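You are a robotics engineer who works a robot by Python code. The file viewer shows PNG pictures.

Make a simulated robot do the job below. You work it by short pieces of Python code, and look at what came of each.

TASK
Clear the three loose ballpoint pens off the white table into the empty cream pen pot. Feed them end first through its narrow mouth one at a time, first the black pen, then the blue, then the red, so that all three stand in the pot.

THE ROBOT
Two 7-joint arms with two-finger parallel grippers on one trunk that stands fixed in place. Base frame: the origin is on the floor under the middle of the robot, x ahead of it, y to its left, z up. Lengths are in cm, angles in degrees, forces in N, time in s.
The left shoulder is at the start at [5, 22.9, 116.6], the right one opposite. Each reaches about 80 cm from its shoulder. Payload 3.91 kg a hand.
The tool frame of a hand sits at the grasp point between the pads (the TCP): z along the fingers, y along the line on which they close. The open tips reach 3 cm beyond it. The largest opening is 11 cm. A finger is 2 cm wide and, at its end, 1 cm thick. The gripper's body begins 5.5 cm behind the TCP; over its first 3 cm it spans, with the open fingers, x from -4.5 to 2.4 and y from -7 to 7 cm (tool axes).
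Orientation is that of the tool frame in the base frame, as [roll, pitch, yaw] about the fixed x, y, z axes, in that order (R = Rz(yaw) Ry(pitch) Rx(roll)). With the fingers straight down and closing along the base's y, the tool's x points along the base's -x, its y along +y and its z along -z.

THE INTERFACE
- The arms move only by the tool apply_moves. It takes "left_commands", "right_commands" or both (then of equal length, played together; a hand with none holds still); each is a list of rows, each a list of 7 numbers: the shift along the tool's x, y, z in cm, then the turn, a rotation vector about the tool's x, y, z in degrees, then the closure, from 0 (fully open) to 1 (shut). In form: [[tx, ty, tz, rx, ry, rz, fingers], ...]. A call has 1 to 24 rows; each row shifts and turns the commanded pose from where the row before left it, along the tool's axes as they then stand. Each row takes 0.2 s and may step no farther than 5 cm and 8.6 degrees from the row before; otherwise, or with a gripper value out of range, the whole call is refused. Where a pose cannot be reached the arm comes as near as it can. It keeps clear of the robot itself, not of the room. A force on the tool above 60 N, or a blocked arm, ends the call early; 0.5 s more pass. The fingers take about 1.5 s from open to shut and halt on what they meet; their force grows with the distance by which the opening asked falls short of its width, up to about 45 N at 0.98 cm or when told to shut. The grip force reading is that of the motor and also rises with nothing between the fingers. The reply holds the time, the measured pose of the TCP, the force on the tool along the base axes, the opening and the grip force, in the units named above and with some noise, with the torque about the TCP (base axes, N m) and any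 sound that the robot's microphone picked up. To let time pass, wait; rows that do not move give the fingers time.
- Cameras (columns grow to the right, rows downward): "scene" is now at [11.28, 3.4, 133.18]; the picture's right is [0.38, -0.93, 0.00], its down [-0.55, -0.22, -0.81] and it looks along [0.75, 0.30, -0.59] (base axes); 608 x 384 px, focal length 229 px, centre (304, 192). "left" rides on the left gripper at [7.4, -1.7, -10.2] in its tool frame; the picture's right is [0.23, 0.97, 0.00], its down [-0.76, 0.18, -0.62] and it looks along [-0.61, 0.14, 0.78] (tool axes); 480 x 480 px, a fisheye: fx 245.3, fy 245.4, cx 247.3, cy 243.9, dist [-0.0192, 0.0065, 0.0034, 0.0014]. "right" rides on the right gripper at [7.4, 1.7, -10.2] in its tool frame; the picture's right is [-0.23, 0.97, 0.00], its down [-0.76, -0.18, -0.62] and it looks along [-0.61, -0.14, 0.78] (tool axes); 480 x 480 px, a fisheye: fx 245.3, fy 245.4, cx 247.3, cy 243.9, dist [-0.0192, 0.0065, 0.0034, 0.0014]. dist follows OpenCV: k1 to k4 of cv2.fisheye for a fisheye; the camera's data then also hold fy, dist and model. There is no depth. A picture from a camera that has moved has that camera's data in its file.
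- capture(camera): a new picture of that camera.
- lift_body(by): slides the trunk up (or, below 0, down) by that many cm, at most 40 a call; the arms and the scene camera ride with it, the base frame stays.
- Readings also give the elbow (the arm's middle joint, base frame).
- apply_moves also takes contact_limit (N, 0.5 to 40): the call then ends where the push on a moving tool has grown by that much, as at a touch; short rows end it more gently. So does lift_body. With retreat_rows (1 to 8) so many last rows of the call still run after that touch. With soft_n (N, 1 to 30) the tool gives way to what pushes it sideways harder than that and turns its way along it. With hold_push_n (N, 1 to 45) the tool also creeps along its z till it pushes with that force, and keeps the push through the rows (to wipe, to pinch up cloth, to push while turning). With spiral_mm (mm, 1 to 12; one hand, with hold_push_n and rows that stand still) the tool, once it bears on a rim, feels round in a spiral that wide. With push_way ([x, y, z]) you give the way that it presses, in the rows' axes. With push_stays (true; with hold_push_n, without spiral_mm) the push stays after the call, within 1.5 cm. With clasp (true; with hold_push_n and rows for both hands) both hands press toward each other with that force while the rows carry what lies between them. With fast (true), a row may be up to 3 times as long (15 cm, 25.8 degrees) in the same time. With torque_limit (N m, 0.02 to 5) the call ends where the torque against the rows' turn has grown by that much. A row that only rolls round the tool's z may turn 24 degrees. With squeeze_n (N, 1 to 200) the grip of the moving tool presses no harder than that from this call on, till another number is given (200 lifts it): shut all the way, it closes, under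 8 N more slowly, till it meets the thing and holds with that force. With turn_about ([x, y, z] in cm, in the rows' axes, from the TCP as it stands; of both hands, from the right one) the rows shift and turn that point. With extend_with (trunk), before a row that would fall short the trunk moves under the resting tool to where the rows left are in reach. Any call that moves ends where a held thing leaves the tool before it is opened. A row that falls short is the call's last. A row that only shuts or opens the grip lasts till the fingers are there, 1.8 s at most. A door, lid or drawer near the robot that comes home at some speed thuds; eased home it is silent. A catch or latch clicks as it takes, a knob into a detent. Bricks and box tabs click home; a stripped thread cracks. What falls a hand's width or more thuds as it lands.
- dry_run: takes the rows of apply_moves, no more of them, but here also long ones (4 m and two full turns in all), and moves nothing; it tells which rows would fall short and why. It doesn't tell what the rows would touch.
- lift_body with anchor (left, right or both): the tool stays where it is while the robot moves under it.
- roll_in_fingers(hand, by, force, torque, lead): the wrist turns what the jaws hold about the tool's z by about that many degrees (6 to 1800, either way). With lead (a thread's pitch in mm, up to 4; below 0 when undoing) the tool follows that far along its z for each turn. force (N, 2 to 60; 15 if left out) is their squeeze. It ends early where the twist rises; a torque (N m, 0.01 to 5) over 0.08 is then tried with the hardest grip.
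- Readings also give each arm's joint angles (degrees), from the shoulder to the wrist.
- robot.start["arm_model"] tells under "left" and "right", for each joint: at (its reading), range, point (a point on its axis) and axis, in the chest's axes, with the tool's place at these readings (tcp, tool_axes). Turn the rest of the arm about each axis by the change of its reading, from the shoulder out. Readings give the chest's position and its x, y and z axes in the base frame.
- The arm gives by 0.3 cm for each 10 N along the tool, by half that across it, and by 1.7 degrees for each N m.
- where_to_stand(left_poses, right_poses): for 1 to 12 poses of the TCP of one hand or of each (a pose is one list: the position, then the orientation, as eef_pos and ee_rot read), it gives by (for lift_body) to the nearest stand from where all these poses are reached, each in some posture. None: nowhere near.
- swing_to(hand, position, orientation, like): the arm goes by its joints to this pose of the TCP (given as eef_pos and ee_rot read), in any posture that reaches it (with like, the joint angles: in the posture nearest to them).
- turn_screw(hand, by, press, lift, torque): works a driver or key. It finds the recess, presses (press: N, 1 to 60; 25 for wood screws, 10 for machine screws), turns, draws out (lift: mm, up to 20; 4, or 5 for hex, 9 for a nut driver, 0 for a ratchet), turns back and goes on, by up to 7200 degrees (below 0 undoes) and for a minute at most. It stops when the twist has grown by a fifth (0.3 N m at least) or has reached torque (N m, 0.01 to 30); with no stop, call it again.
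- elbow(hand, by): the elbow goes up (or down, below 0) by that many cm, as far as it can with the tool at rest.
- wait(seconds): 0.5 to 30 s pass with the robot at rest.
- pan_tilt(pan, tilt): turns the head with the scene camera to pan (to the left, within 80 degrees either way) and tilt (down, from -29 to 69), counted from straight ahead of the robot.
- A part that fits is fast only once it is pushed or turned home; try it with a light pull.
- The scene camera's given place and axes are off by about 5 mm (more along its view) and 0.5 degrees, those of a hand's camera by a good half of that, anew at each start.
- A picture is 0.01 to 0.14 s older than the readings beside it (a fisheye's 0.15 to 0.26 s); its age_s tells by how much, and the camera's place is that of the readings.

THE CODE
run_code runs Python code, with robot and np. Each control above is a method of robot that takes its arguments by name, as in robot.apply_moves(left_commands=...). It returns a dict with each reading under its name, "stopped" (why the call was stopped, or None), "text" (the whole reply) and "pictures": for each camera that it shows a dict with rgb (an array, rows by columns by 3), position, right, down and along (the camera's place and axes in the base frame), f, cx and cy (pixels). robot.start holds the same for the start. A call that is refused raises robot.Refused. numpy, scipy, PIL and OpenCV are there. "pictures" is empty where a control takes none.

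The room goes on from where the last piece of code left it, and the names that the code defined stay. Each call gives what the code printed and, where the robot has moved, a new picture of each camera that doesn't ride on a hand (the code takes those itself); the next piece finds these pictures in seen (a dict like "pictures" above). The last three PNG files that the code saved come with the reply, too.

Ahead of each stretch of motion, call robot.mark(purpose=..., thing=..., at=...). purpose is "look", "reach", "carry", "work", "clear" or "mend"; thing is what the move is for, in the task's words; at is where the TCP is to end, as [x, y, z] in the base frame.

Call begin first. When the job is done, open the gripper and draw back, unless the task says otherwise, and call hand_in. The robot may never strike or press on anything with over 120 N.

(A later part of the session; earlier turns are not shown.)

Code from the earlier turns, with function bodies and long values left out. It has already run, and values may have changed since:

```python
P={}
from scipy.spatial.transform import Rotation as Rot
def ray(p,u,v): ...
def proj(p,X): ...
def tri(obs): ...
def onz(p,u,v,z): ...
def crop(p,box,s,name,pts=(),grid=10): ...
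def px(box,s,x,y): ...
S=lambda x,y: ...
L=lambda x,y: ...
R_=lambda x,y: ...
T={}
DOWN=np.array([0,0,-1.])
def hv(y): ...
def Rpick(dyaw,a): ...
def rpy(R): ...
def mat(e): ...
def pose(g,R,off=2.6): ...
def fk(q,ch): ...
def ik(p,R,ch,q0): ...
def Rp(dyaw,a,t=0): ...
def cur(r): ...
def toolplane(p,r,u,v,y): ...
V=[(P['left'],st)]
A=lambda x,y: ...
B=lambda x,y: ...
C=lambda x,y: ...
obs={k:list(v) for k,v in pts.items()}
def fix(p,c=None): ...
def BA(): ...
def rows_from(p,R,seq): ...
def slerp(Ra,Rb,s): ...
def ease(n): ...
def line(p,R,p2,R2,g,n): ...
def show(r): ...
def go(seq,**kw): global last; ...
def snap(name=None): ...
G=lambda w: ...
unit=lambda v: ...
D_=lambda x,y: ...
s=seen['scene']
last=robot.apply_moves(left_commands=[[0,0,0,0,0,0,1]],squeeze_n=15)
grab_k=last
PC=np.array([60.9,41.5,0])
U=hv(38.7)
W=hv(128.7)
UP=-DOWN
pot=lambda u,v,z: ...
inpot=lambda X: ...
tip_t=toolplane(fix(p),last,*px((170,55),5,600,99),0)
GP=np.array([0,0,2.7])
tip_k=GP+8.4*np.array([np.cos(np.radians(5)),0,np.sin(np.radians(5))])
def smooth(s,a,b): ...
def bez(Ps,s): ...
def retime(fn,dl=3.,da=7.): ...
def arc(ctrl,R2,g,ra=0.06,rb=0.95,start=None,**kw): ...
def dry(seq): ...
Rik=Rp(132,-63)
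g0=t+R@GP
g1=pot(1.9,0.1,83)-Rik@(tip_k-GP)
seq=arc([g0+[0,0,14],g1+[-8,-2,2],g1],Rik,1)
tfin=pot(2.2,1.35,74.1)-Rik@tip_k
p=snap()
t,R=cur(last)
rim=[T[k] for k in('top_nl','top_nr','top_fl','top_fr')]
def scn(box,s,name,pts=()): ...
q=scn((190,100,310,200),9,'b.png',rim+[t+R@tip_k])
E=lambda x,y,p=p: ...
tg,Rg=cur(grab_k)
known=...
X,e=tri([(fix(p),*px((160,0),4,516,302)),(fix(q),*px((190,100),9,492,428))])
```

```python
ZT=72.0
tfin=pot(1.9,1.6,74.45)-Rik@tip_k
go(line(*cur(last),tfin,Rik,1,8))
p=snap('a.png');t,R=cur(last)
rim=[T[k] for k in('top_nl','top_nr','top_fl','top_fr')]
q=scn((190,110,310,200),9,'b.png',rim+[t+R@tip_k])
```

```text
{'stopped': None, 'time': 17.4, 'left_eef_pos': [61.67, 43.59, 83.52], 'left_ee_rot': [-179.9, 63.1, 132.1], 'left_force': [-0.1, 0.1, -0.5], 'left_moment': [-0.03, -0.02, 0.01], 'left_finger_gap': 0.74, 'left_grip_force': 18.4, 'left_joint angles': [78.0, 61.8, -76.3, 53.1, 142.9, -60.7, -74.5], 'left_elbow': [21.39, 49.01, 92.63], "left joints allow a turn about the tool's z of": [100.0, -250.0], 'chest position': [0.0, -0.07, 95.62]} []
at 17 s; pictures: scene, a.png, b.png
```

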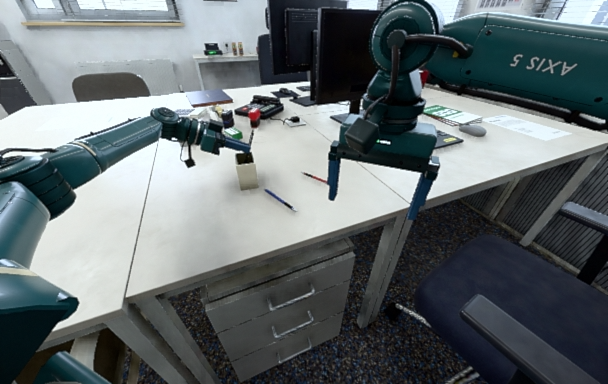

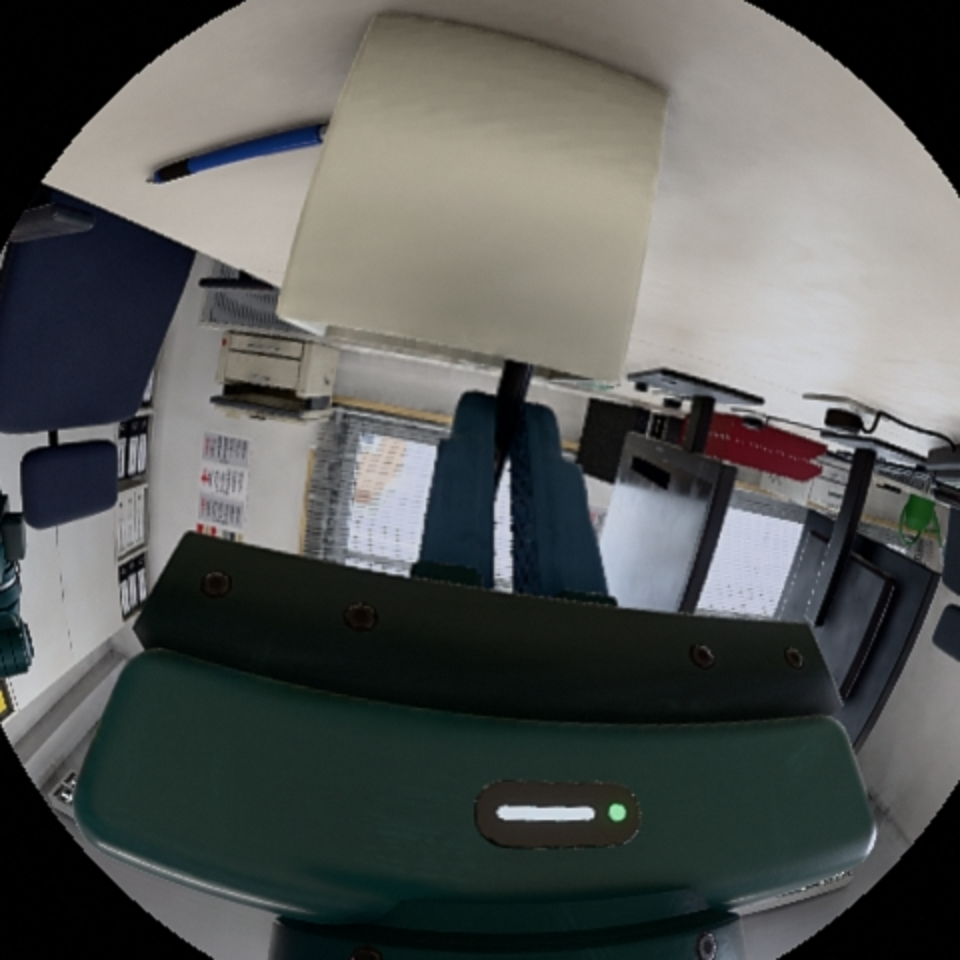

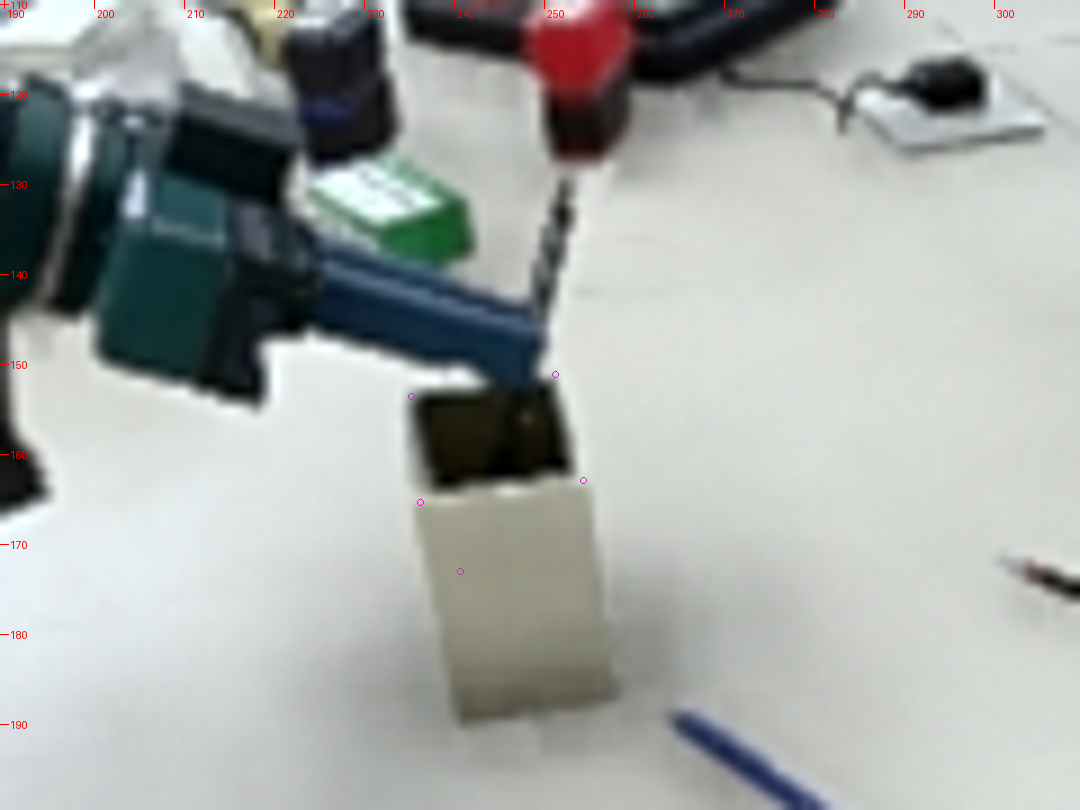

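```python
robot.mark(purpose='clear',thing='black pen',at=tfin.tolist())
last=robot.apply_moves(left_commands=[[0,0,0,0,0,0,G(2.6)]]);show(last)
pin=V[-1][0]
p=snap('a.png');q=scn((190,110,310,220),9,'b.png')
pr=robot.capture(camera='right')['pictures']['right'];pr['cam']='right';crop(fix(pr),(360,160,480,300),7,'c.png',[T['b_back'],T['b_front'],T['b_grip']])
```

```text
{'stopped': None, 'time': 17.9, 'left_eef_pos': [61.68, 43.59, 83.54], 'left_ee_rot': [-179.9, 63.0, 132.0], 'left_force': [0.1, 0.3, 0.9], 'left_mean force': [0.24, -0.03, -0.25], 'left_moment': [0.02, -0.01, 0.02], 'left_finger_gap': 2.63, 'left_grip_force': 0.0, 'left_joint angles': [78.0, 61.8, -76.2, 53.1, 142.9, -60.7, -74.6], 'left_elbow': [21.39, 49.01, 92.63], "left joints allow a turn about the tool's z of": [100.0, -250.0], 'chest position': [0.0, -0.07, 95.62]} []
at 18 s; pictures: scene, a.png, b.png, c.png
```

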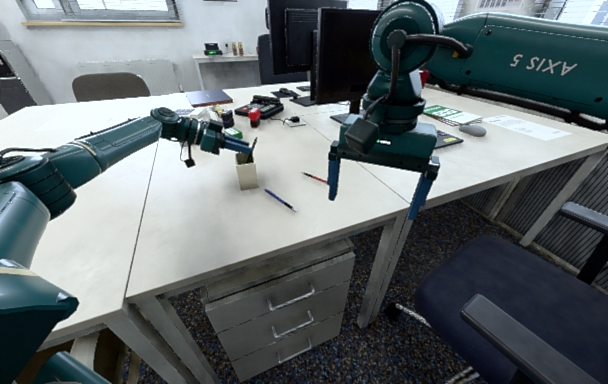

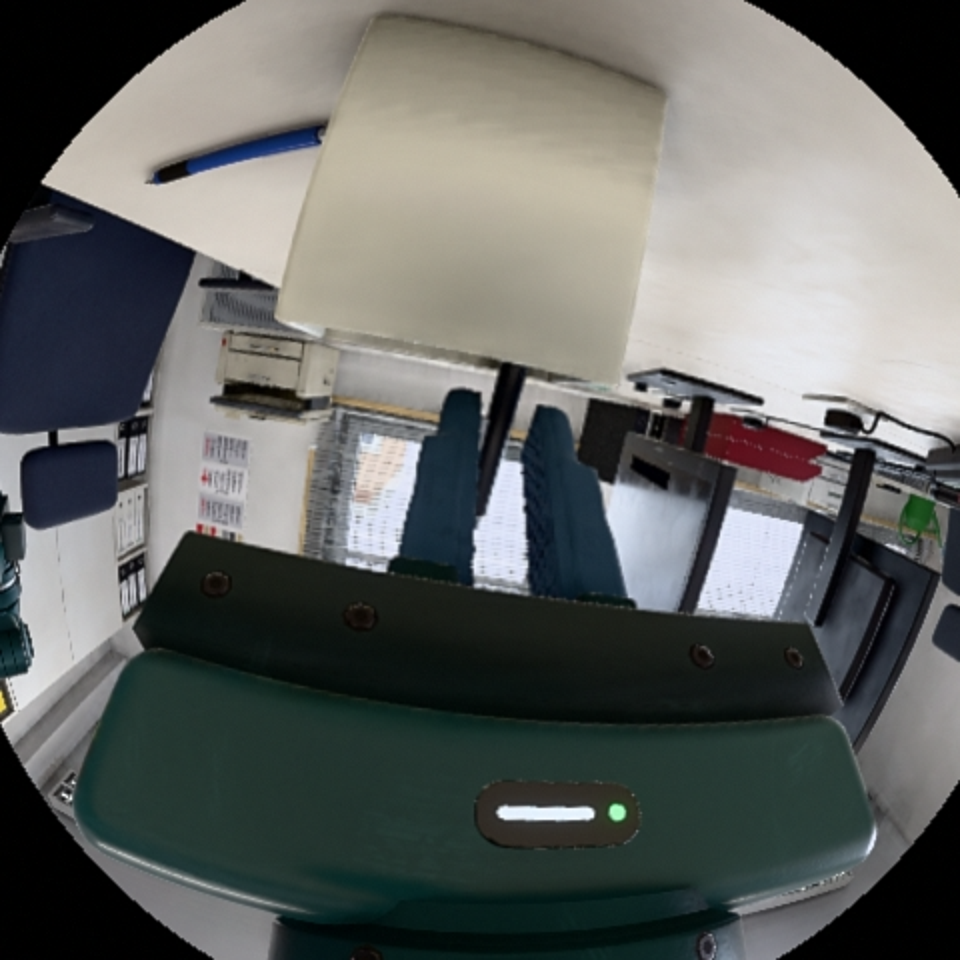

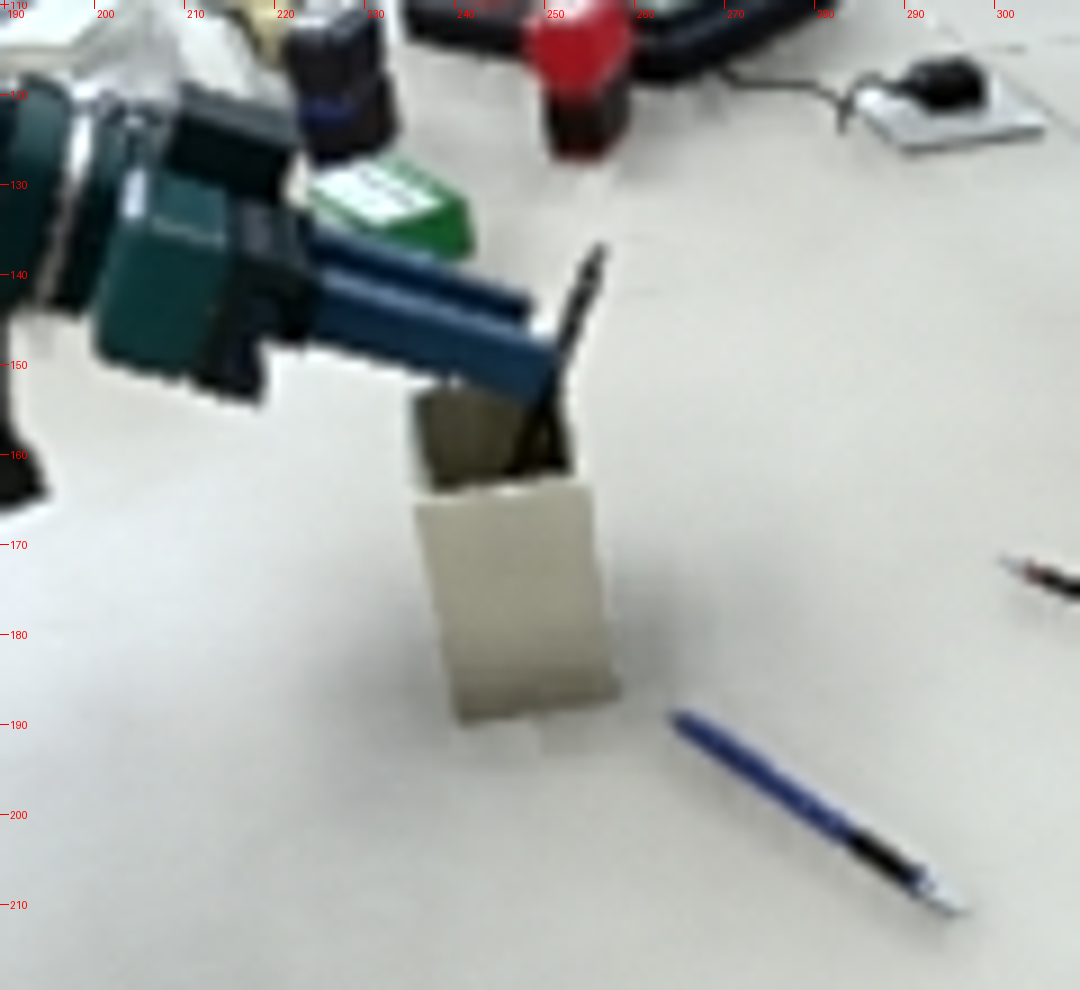

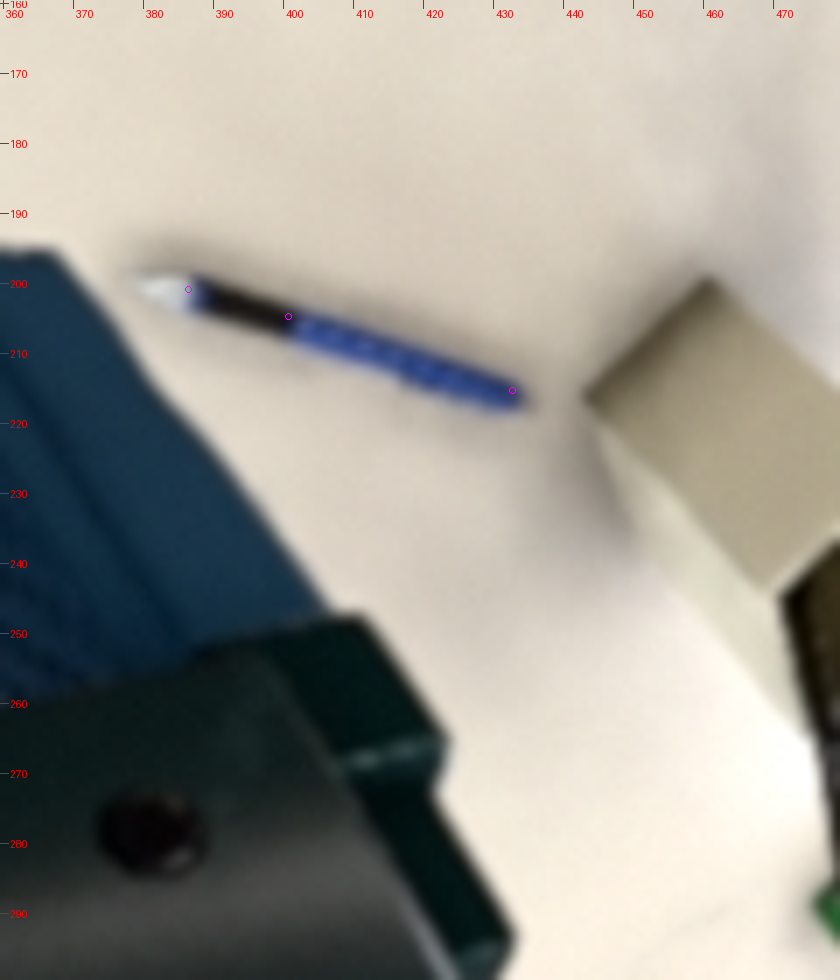

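```python
p=snap();q=scn((190,110,310,220),9,'b.png');crop(fix(p),(200,160,320,290),7,'a.png')
def handpts(w):
    Pn=[[x,s*(w/2+y),z] for x in(-1,1) for s in(-1,1) for z in np.arange(3,-5.6,-.5) for y in(0,1 if z>.8 else 1.8)]
    Pn+=[[x,y,z] for x in np.linspace(-4.5,2.4,8) for y in np.linspace(-7,7,15) for z in(-5.5,-7,-8.5)]
    Pn+=[[x,y,z] for x in (-5,3.5) for y in np.linspace(-7,7,15) for z in(-10,-12,-14)]
    Pn+=[[9+x,-2+y,-12+z] for x in(-3,0,3) for y in(-2.5,0,2.5) for z in(-3,0,3)]
    return np.array(Pn)
def segd(X,a,b):
    s=np.clip((X-a)@(b-a)/((b-a)@(b-a)),0,1);return np.linalg.norm(X-a-s[:,None]*(b-a),axis=1).min()
pens=[(pot(2,2.2,72.3),pot(2,-4.5,85.3))]
def check(seq,tip=None):
    for a,Rr,g in seq:
        H=handpts(max(.8,11*(1-g)));X=a+H@Rr.T
        Y=np.c_[(X-PC)@U,(X-PC)@W,X[:,2]-76.3];dp=np.linalg.norm(np.maximum(abs(Y)-[4,2.6,4.3],0),axis=1).min()
        ex=''
        if tip is not None:
            Z=np.array([a+Rr@(tip+unit(GP-tip)*l) for l in np.linspace(0,14.4,50)]);ex=(inpot(Z[0]),[round(segd(Z,*s),1) for s in pens])
        print((a+Rr@GP).round(1),rpy(Rr).round(),'pot',round(dp,1),'pens',[round(segd(X,*s),1) for s in pens],'table',round(X[:,2].min()-ZT,2),ex)
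db=hv(246.4);gb=T['b_front']-6.6*db+[0.05,0,0];gb[2]=72.42
Rb=Rp(246.4,5);tb=gb-Rb@GP
t,R=cur(last);g0=t+R@GP
seq=arc([g0-9*R[:,2]+[0,0,3],gb+[-2,0,20],gb+[0,0,1.3]],Rb,G(2.6),0.05,0.85,da=8)
check(seq);dry(seq+[(tb,Rb,G(2.6))])
```

```text
[62.7 42.4 83.1] [-180.   63.  132.] pot 1.5 pens [2.6] table 5.72 
[61.4 43.  84.7] [-176.   62.  138.] pot 3.1 pens [4.3] table 7.66 
[60.4 42.8 85.8] [-170.   59.  149.] pot 4.0 pens [5.3] table 9.58 
[59.8 42.4 86.5] [-165.   55.  160.] pot 4.6 pens [5.8] table 11.19 
[59.3 41.9 87. ] [-161.   50.  168.] pot 4.9 pens [6.1] table 12.72 
[58.8 41.4 87.3] [-159.   46.  176.] pot 5.2 pens [6.4] table 13.81 
[58.5 40.8 87.5] [-158.   41. -178.] pot 5.4 pens [6.6] table 14.02 
[58.1 40.2 87.7] [-158.   36. -171.] pot 5.6 pens [6.9] table 14.18 
[57.8 39.5 87.8] [-158.   31. -165.] pot 5.7 pens [7.1] table 14.29 
[57.5 38.8 87.8] [-159.   27. -160.] pot 5.8 pens [7.4] table 14.35 
[57.2 38.  87.7] [-160.   22. -154.] pot 5.9 pens [7.6] table 14.37 
[57.  37.3 87.6] [-162.   17. -149.] pot 6.1 pens [7.8] table 14.33 
[56.8 36.5 87.4] [-164.   13. -144.] pot 6.2 pens [8.0] table 14.21 
[56.5 35.6 87. ] [-166.    9. -138.] pot 6.1 pens [8.3] table 14.01 
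[56.3 34.7 86.5] [-169.    5. -132.] pot 6.1 pens [8.6] table 13.67 
[56.2 33.7 85.8] [-172.    1. -127.] pot 6.1 pens [9.0] table 13.13 
[56.  32.6 84.7] [-176.   -2. -121.] pot 5.9 pens [9.6] table 12.15 
[55.9 31.1 82.6] [-179.   -4. -115.] pot 6.0 pens [8.0] table 10.17 
[56.  30.  79.9] [-180.   -5. -114.] pot 6.7 pens [7.4] table 7.55 
[56.2 29.4 77.1] [-180.   -5. -114.] pot 5.3 pens [7.4] table 4.75 
[56.4 29.2 74.9] [-180.   -5. -114.] pot 3.7 pens [6.9] table 2.48 
[56.5 29.2 73.7] [-180.   -5. -114.] pot 3.2 pens [6.6] table 1.33 
every row is in reach
at 18 s; pictures: scene, b.png, a.png
```

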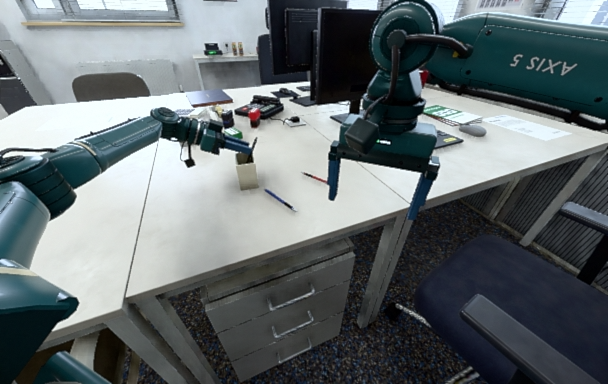

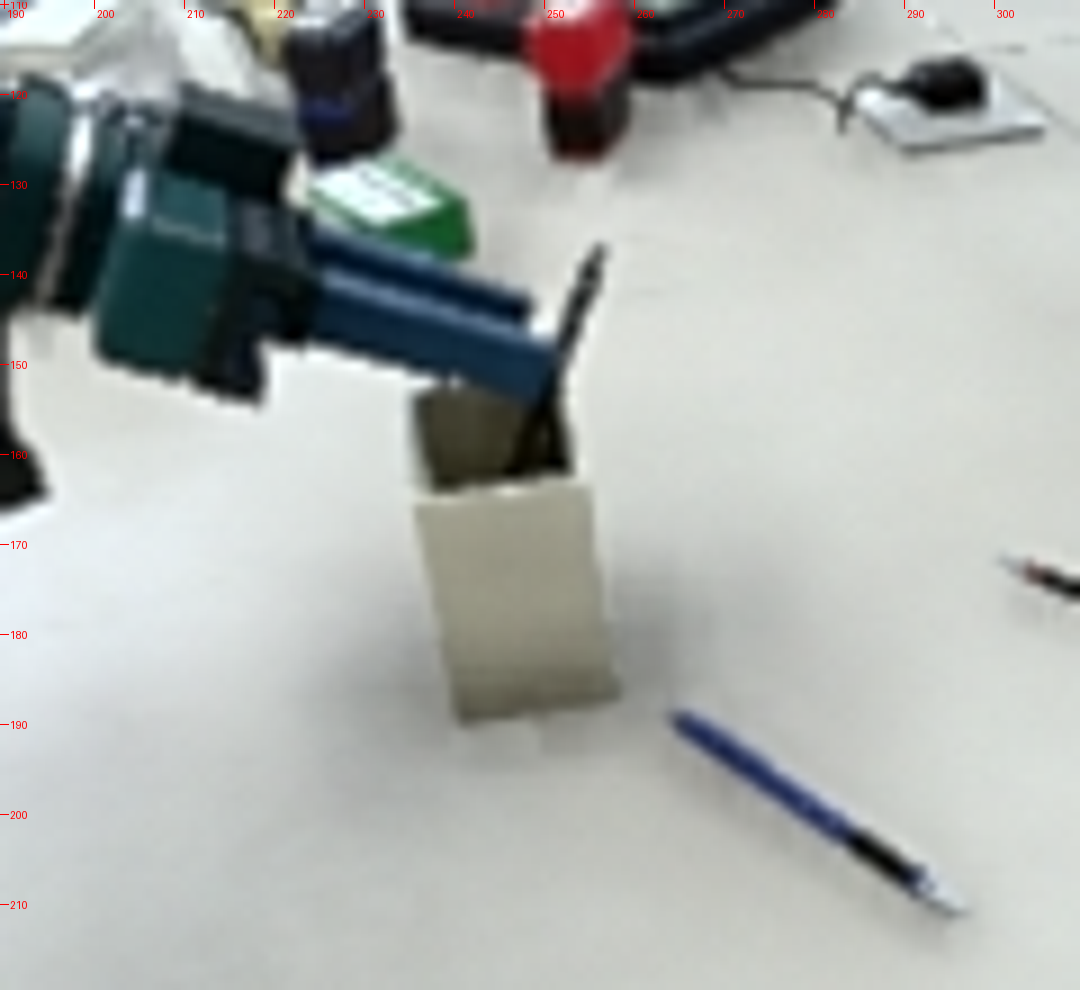

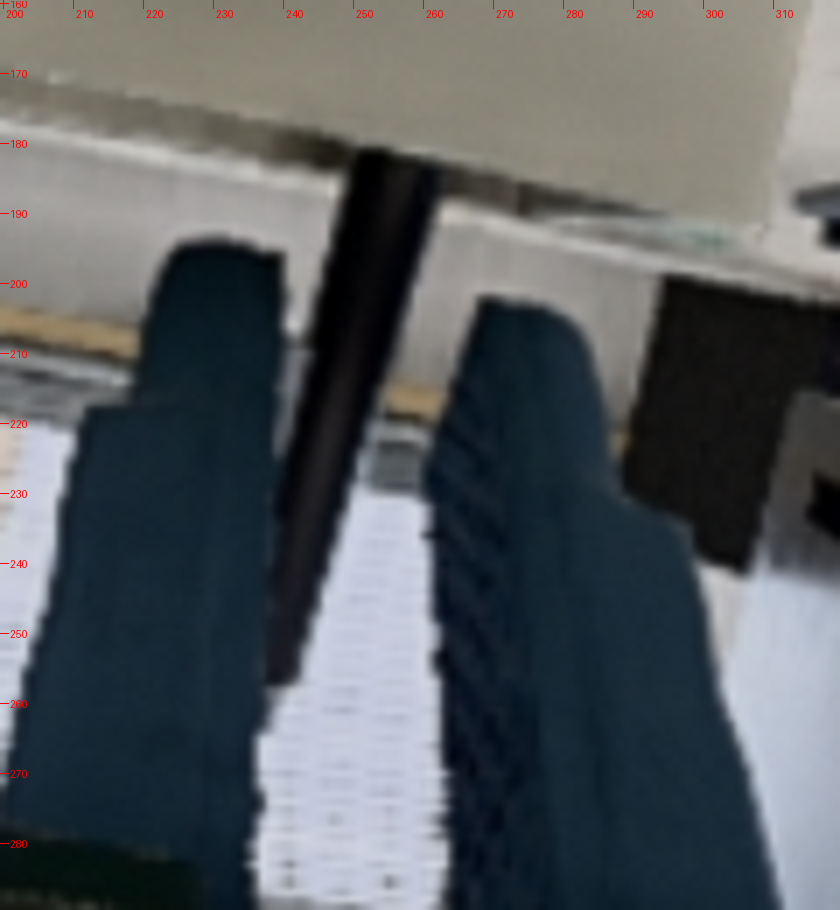

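```python
robot.mark(purpose='reach',thing='blue pen',at=tb.tolist())
go(seq)
p=snap();crop(fix(p),(150,20,340,330),4,'a.png',[T['b_tip'],T['b_front'],T['b_grip'],T['b_back'],gb])
q=scn((210,110,330,220),9,'b.png')
```

```text
{'stopped': None, 'time': 22.8, 'left_eef_pos': [56.71, 29.35, 76.4], 'left_ee_rot': [-179.8, -5.2, -113.4], 'left_force': [0.3, -0.5, -0.3], 'left_moment': [-0.03, 0.06, 0.0], 'left_finger_gap': 2.63, 'left_grip_force': 0.1, 'left_joint angles': [96.9, 41.2, -103.6, 67.4, 103.5, -83.4, 91.2], 'left_elbow': [29.5, 41.98, 98.41], "left joints allow a turn about the tool's z of": [260.0, -80.0], 'chest position': [0.0, -0.07, 95.69]} []
at 23 s; pictures: scene, a.png, b.png
```

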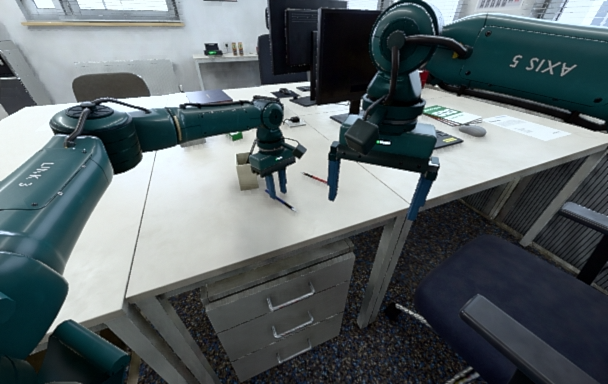

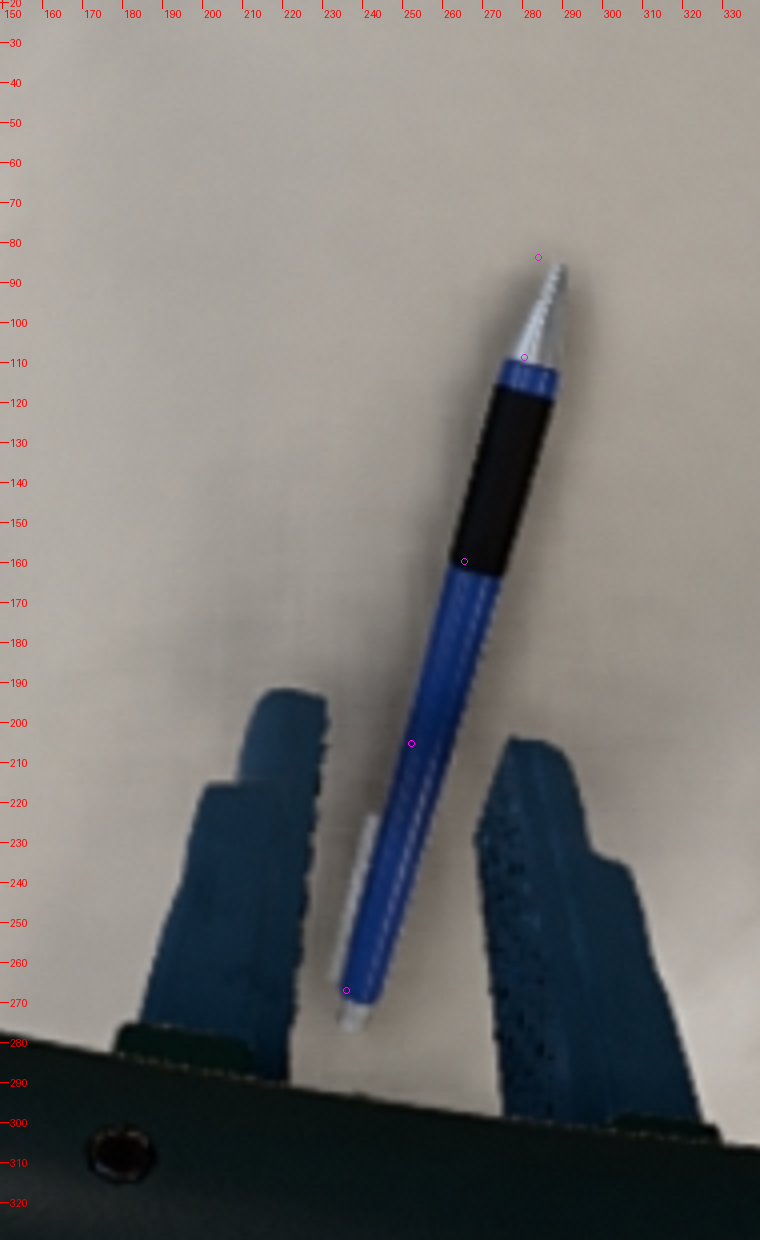

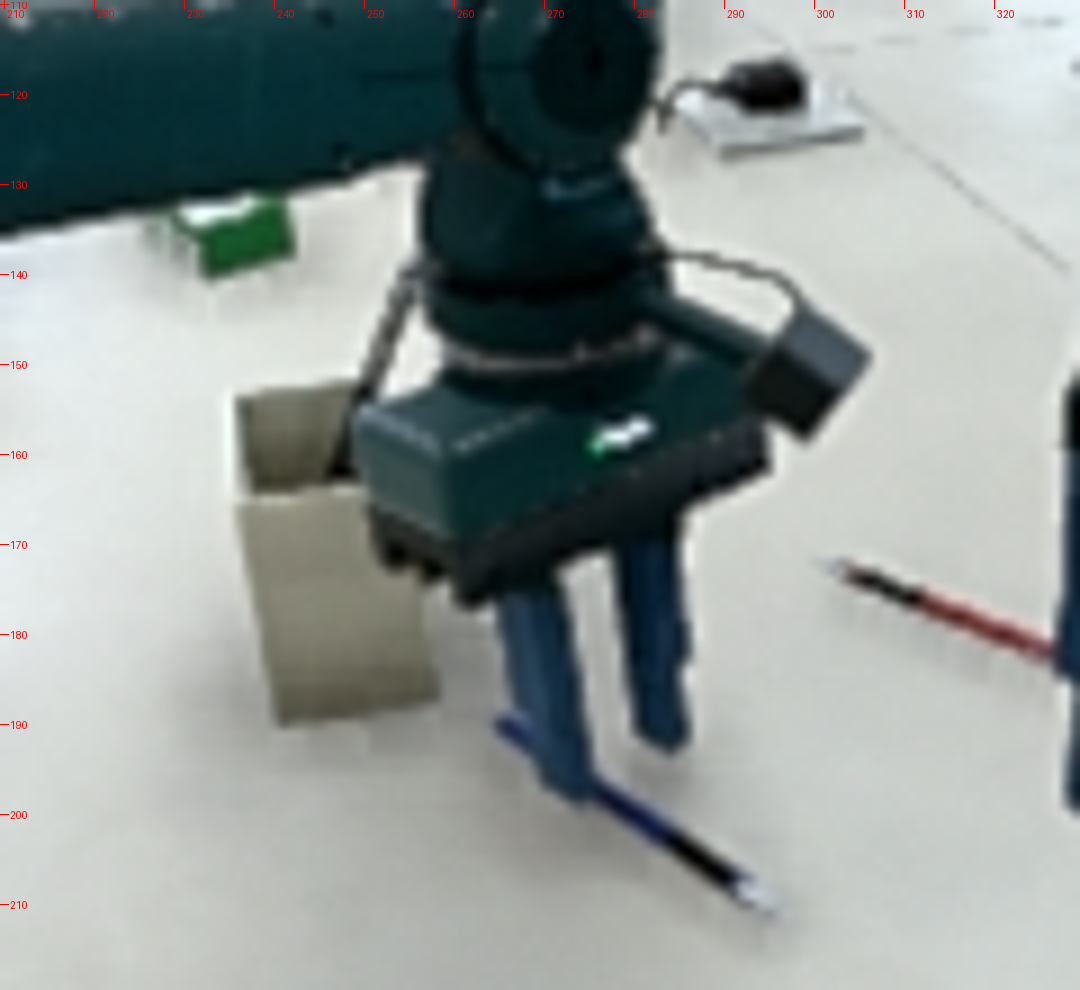

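```python
tb2=tb+0.2*Rb[:,1]
r=go([(tb2+[0,0,h],Rb,G(2.6)) for h in [0.8,0.4,0.15,0.03,-0.07]],contact_limit=3)
if r['left_eef_pos'][2]<75.4:
    last=robot.apply_moves(left_commands=[[0,0,0,0,0,0,1]],squeeze_n=15);show(last)
p=snap();crop(fix(p),(170,55,330,295),5,'a.png')
```

```text
{'stopped': None, 'time': 24.3, 'left_eef_pos': [56.35, 29.46, 75.01], 'left_ee_rot': [180.0, -4.9, -113.3], 'left_force': [-0.5, 0.6, -0.2], 'left_moment': [-0.04, 0.01, 0.02], 'left_finger_gap': 2.63, 'left_grip_force': 0.2, 'left_joint angles': [95.7, 41.8, -103.8, 68.8, 102.6, -82.2, 91.8], 'left_elbow': [29.1, 42.2, 97.91], "left joints allow a turn about the tool's z of": [260.0, -80.0], 'chest position': [0.0, -0.07, 95.69]} []
{'stopped': None, 'time': 26.1, 'left_eef_pos': [56.38, 29.42, 75.01], 'left_ee_rot': [180.0, -4.9, -113.3], 'left_force': [0.0, -0.7, -0.1], 'left_mean force': [0.02, -0.16, 0.07], 'left_moment': [0.0, -0.04, 0.02], 'left_finger_gap': 0.75, 'left_grip_force': 30.5, 'left_joint angles': [95.7, 41.7, -103.7, 68.7, 102.5, -82.2, 91.9], 'left_elbow': [29.45, 42.07, 97.68], "left joints allow a turn about the tool's z of": [260.0, -80.0], 'chest position': [0.0, -0.07, 95.69]} []
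at 26 s; pictures: scene, a.png
```

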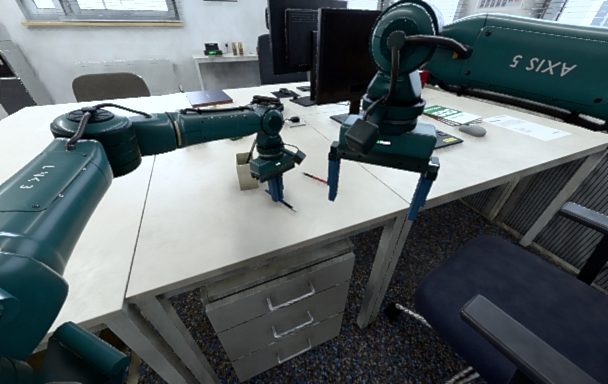

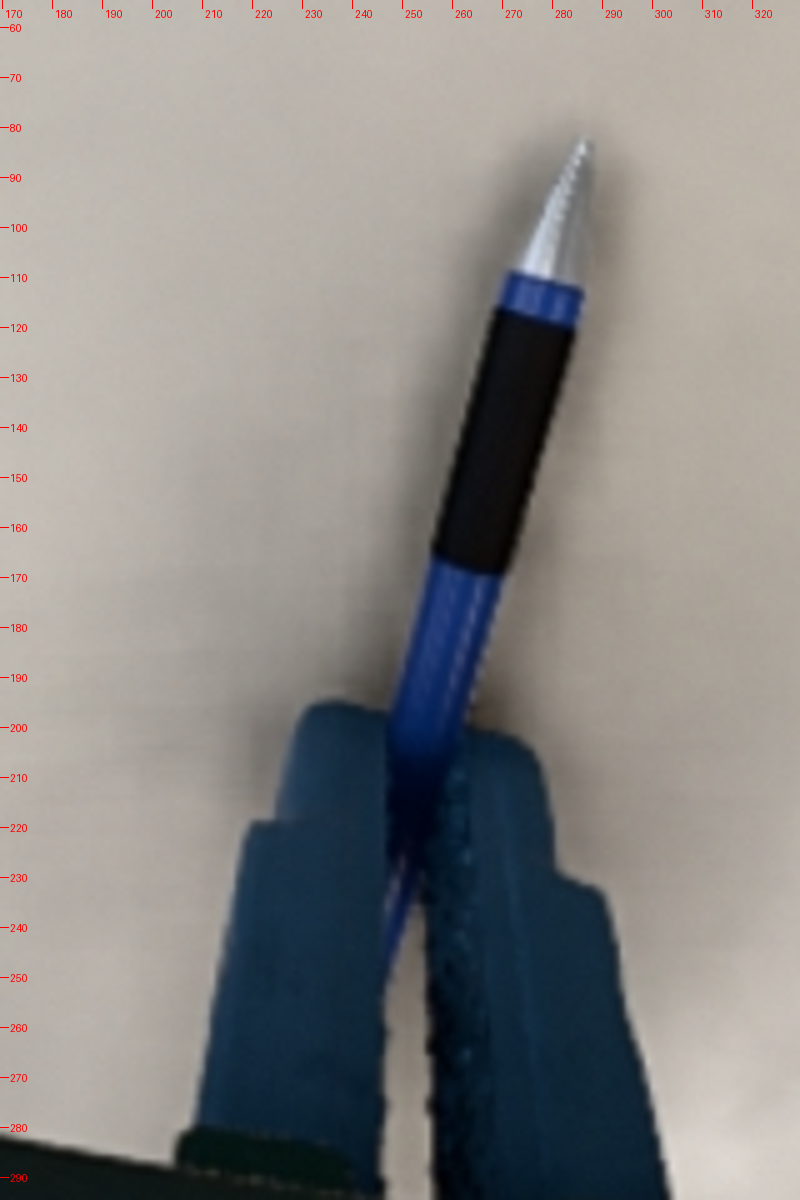

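```python
tip_b=GP+7.85*np.array([np.cos(np.radians(5)),0,np.sin(np.radians(5))])
Rib=Rp(133,-65)
t,R=cur(last);g0=t+R@GP
g1=pot(-0.2,0.5,82.6)-Rib@(tip_b-GP)
seq=arc([g0+[-0.5,-1,17],g1+[-3,-4,3],g1],Rib,1,0.12,0.97,da=8)
tfin=pot(-0.2,1.6,74.55)-Rib@tip_b
check(seq+[(tfin,Rib,1),(tfin,Rib,G(2.2))],tip_b);dry(seq+[(tfin,Rib,1)]);print(len(seq))
```

```text
[56.3 29.2 73.5] [ 180.   -5. -113.] pot 3.3 pens [6.8] table 1.09 (array([-18.27, -10.42,  73.46]), [8.9])
[56.2 29.1 75.8] [ 180.   -5. -113.] pot 4.4 pens [7.3] table 3.4 (array([-18.31, -10.43,  75.77]), [8.4])
[56.3 29.3 78.7] [-180.   -5. -113.] pot 6.7 pens [7.6] table 6.28 (array([-18.19, -10.34,  78.65]), [7.8])
[56.5 29.6 81.5] [-178.   -3. -117.] pot 6.9 pens [8.7] table 9.12 (array([-18.  ,  -9.76,  81.29]), [7.0])
[56.7 30.1 83.7] [-174.   -0. -123.] pot 6.7 pens [10.4] table 11.24 (array([-17.76,  -8.78,  83.03]), [6.2])
[56.9 30.6 85.1] [-170.    3. -129.] pot 6.8 pens [10.9] table 12.52 (array([-17.45,  -7.82,  83.97]), [5.6])
[57.2 31.1 86.2] [-167.    7. -134.] pot 7.1 pens [10.5] table 13.47 (array([-17.02,  -6.88,  84.54]), [5.6])
[57.4 31.5 87.1] [-165.   11. -140.] pot 7.4 pens [10.0] table 14.23 (array([-16.49,  -5.96,  84.88]), [6.0])
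[57.6 32.  87.8] [-162.   16. -145.] pot 7.7 pens [9.5] table 14.86 (array([-15.83,  -5.08,  85.06]), [6.6])
[57.9 32.5 88.5] [-160.   20. -151.] pot 8.1 pens [9.1] table 15.4 (array([-15.06,  -4.25,  85.13]), [7.4])
[58.1 32.9 89. ] [-159.   25. -156.] pot 8.2 pens [8.7] table 15.86 (array([-14.17,  -3.48,  85.1 ]), [8.2])
[58.4 33.4 89.5] [-158.   30. -161.] pot 8.3 pens [8.4] table 16.26 (array([-13.17,  -2.77,  85.02]), [8.8])
[58.7 33.9 89.9] [-157.   35. -167.] pot 8.4 pens [8.2] table 16.62 (array([-12.07,  -2.13,  84.89]), [9.1])
[58.9 34.5 90.2] [-157.   40. -173.] pot 8.5 pens [7.9] table 16.94 (array([-10.86,  -1.57,  84.72]), [9.2])
[59.2 35.  90.5] [-158.   45. -179.] pot 8.7 pens [7.8] table 17.21 (array([-9.56, -1.1 , 84.54]), [9.0])
[59.6 35.6 90.7] [-159.   49.  174.] pot 8.8 pens [7.4] table 16.57 (array([-8.16, -0.71, 84.35]), [8.6])
[59.9 36.2 90.9] [-162.   54.  166.] pot 9.0 pens [6.9] table 15.56 (array([-6.66, -0.41, 84.14]), [7.9])
[60.4 36.9 90.9] [-166.   58.  156.] pot 9.1 pens [6.3] table 14.58 (array([-5.05, -0.17, 83.91]), [7.1])
[60.9 37.8 90.9] [-172.   62.  145.] pot 9.1 pens [5.7] table 13.59 (array([-3.23,  0.01, 83.61]), [6.0])
[61.7 39.  90.5] [-179.   65.  134.] pot 8.8 pens [5.0] table 12.61 (array([-1.25,  0.25, 83.11]), [4.6])
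[62.3 39.8 90. ] [-180.   65.  133.] pot 8.3 pens [4.5] table 12.05 (array([-0.2,  0.5, 82.6]), [3.9])
[61.6 40.7 81.9] [-180.   65.  133.] pot 0.3 pens [1.4] table 4.0 (array([-0.2 ,  1.6 , 74.55]), [2.3])
[61.6 40.7 81.9] [-180.   65.  133.] pot 0.3 pens [1.3] table 4.0 (array([-0.2 ,  1.6 , 74.55]), [2.3])
every row is in reach
21
at 26 s; pictures: scene
```

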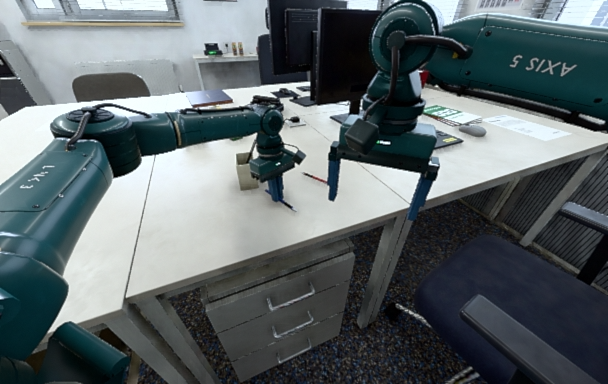

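```python
robot.mark(purpose='carry',thing='blue pen',at=tfin.tolist())
go(seq)
p=snap();t,R=cur(last)
crop(fix(p),(160,0,400,260),4,'a.png',rim+[t+R@tip_b,pens[0][1],T['r_front'],T['r_back']])
q=scn((190,100,310,200),9,'b.png',rim+[t+R@tip_b,pens[0][1]])
```

```text
{'stopped': None, 'time': 30.7, 'left_eef_pos': [60.43, 41.55, 91.1], 'left_ee_rot': [-179.3, 65.0, 133.6], 'left_force': [0.8, -0.2, -0.1], 'left_moment': [0.0, -0.01, -0.02], 'left_finger_gap': 0.75, 'left_grip_force': 30.4, 'left_joint angles': [87.3, 66.2, -78.7, 63.4, 139.8, -58.8, -63.0], 'left_elbow': [19.29, 50.69, 95.58], "left joints allow a turn about the tool's z of": [110.0, -240.0], 'chest position': [0.0, -0.07, 95.68]} []
at 31 s; pictures: scene, a.png, b.png
```

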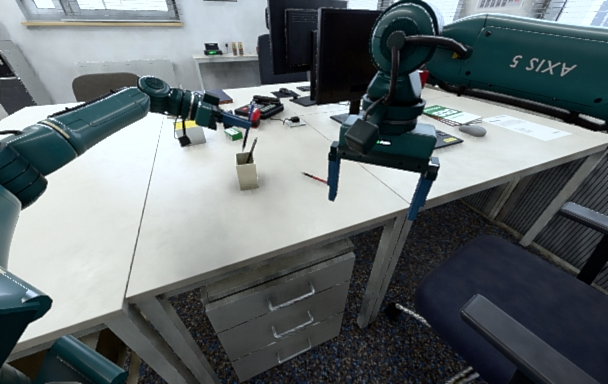

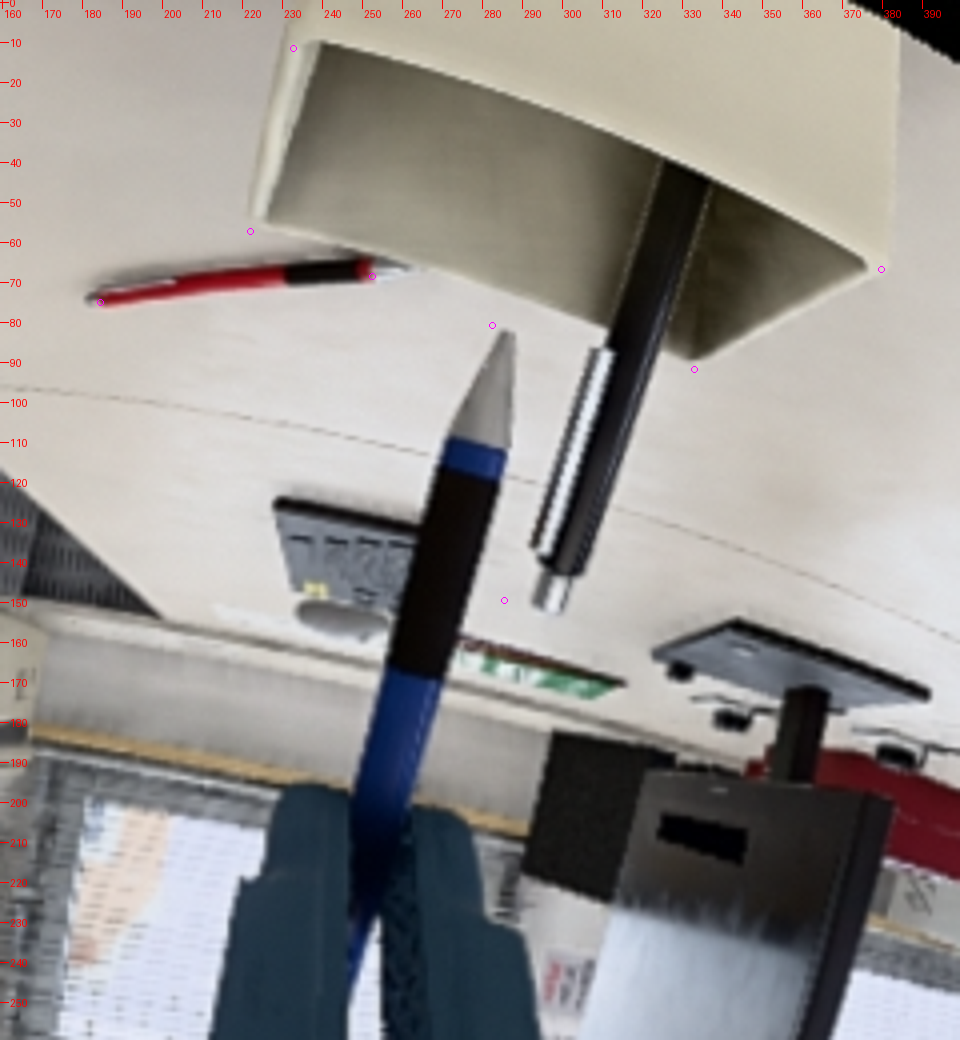

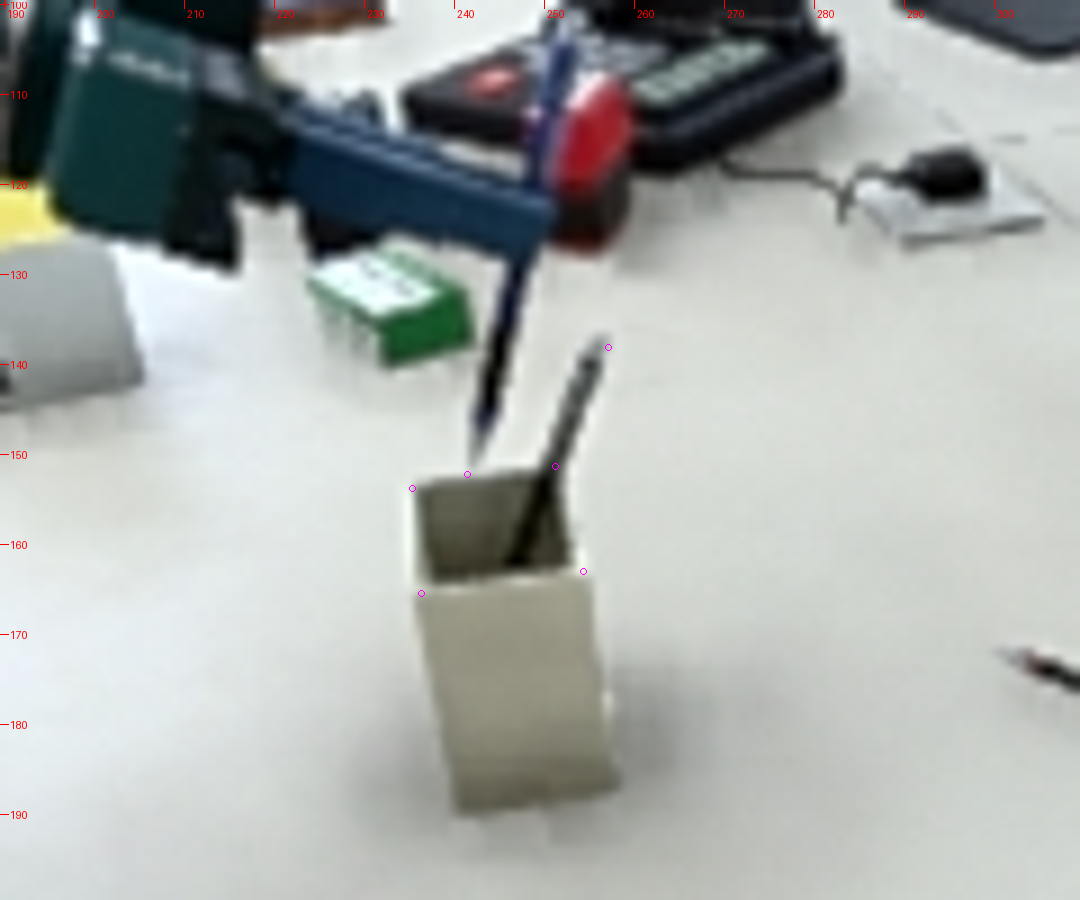

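```python
pens=[(pot(2.2,2.2,72.3),pot(2.8,-4.4,85.3))]
tfin=pot(0.2,1.6,74.75)-Rib@tip_b
r=go(line(*cur(last),tfin,Rib,1,8))
scn((190,110,310,200),9,'c.png')
if not r['stopped'] and np.linalg.norm(r['left_force'])<2.5:
    robot.mark(purpose='clear',thing='blue pen',at=tfin.tolist())
    last=robot.apply_moves(left_commands=[[0,0,0,0,0,0,G(2.3)]]);show(last)
p=snap();crop(fix(p),(160,130,370,300),5,'a.png');q=scn((190,110,310,200),9,'b.png',rim)
```

```text
{'stopped': None, 'time': 32.6, 'left_eef_pos': [60.43, 42.79, 83.37], 'left_ee_rot': [179.7, 65.1, 132.8], 'left_force': [1.0, 0.2, -0.4], 'left_moment': [-0.03, 0.01, 0.01], 'left_finger_gap': 0.75, 'left_grip_force': 30.5, 'left_joint angles': [75.1, 66.1, -75.4, 61.2, 145.2, -55.5, -74.4], 'left_elbow': [18.81, 50.43, 92.65], "left joints allow a turn about the tool's z of": [100.0, -250.0], 'chest position': [0.0, -0.06, 95.68]} []
{'stopped': None, 'time': 33.2, 'left_eef_pos': [60.43, 42.78, 83.4], 'left_ee_rot': [179.8, 65.2, 132.7], 'left_force': [-0.1, 0.7, 0.0], 'left_mean force': [0.24, 0.06, -0.08], 'left_moment': [-0.02, -0.01, 0.0], 'left_finger_gap': 2.24, 'left_grip_force': 0.1, 'left_joint angles': [75.2, 66.1, -75.4, 61.2, 145.2, -55.5, -74.4], 'left_elbow': [18.81, 50.43, 92.65], "left joints allow a turn about the tool's z of": [100.0, -250.0], 'chest position': [0.0, -0.07, 95.68]} []
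at 33 s; pictures: scene, c.png, a.png, b.png
```

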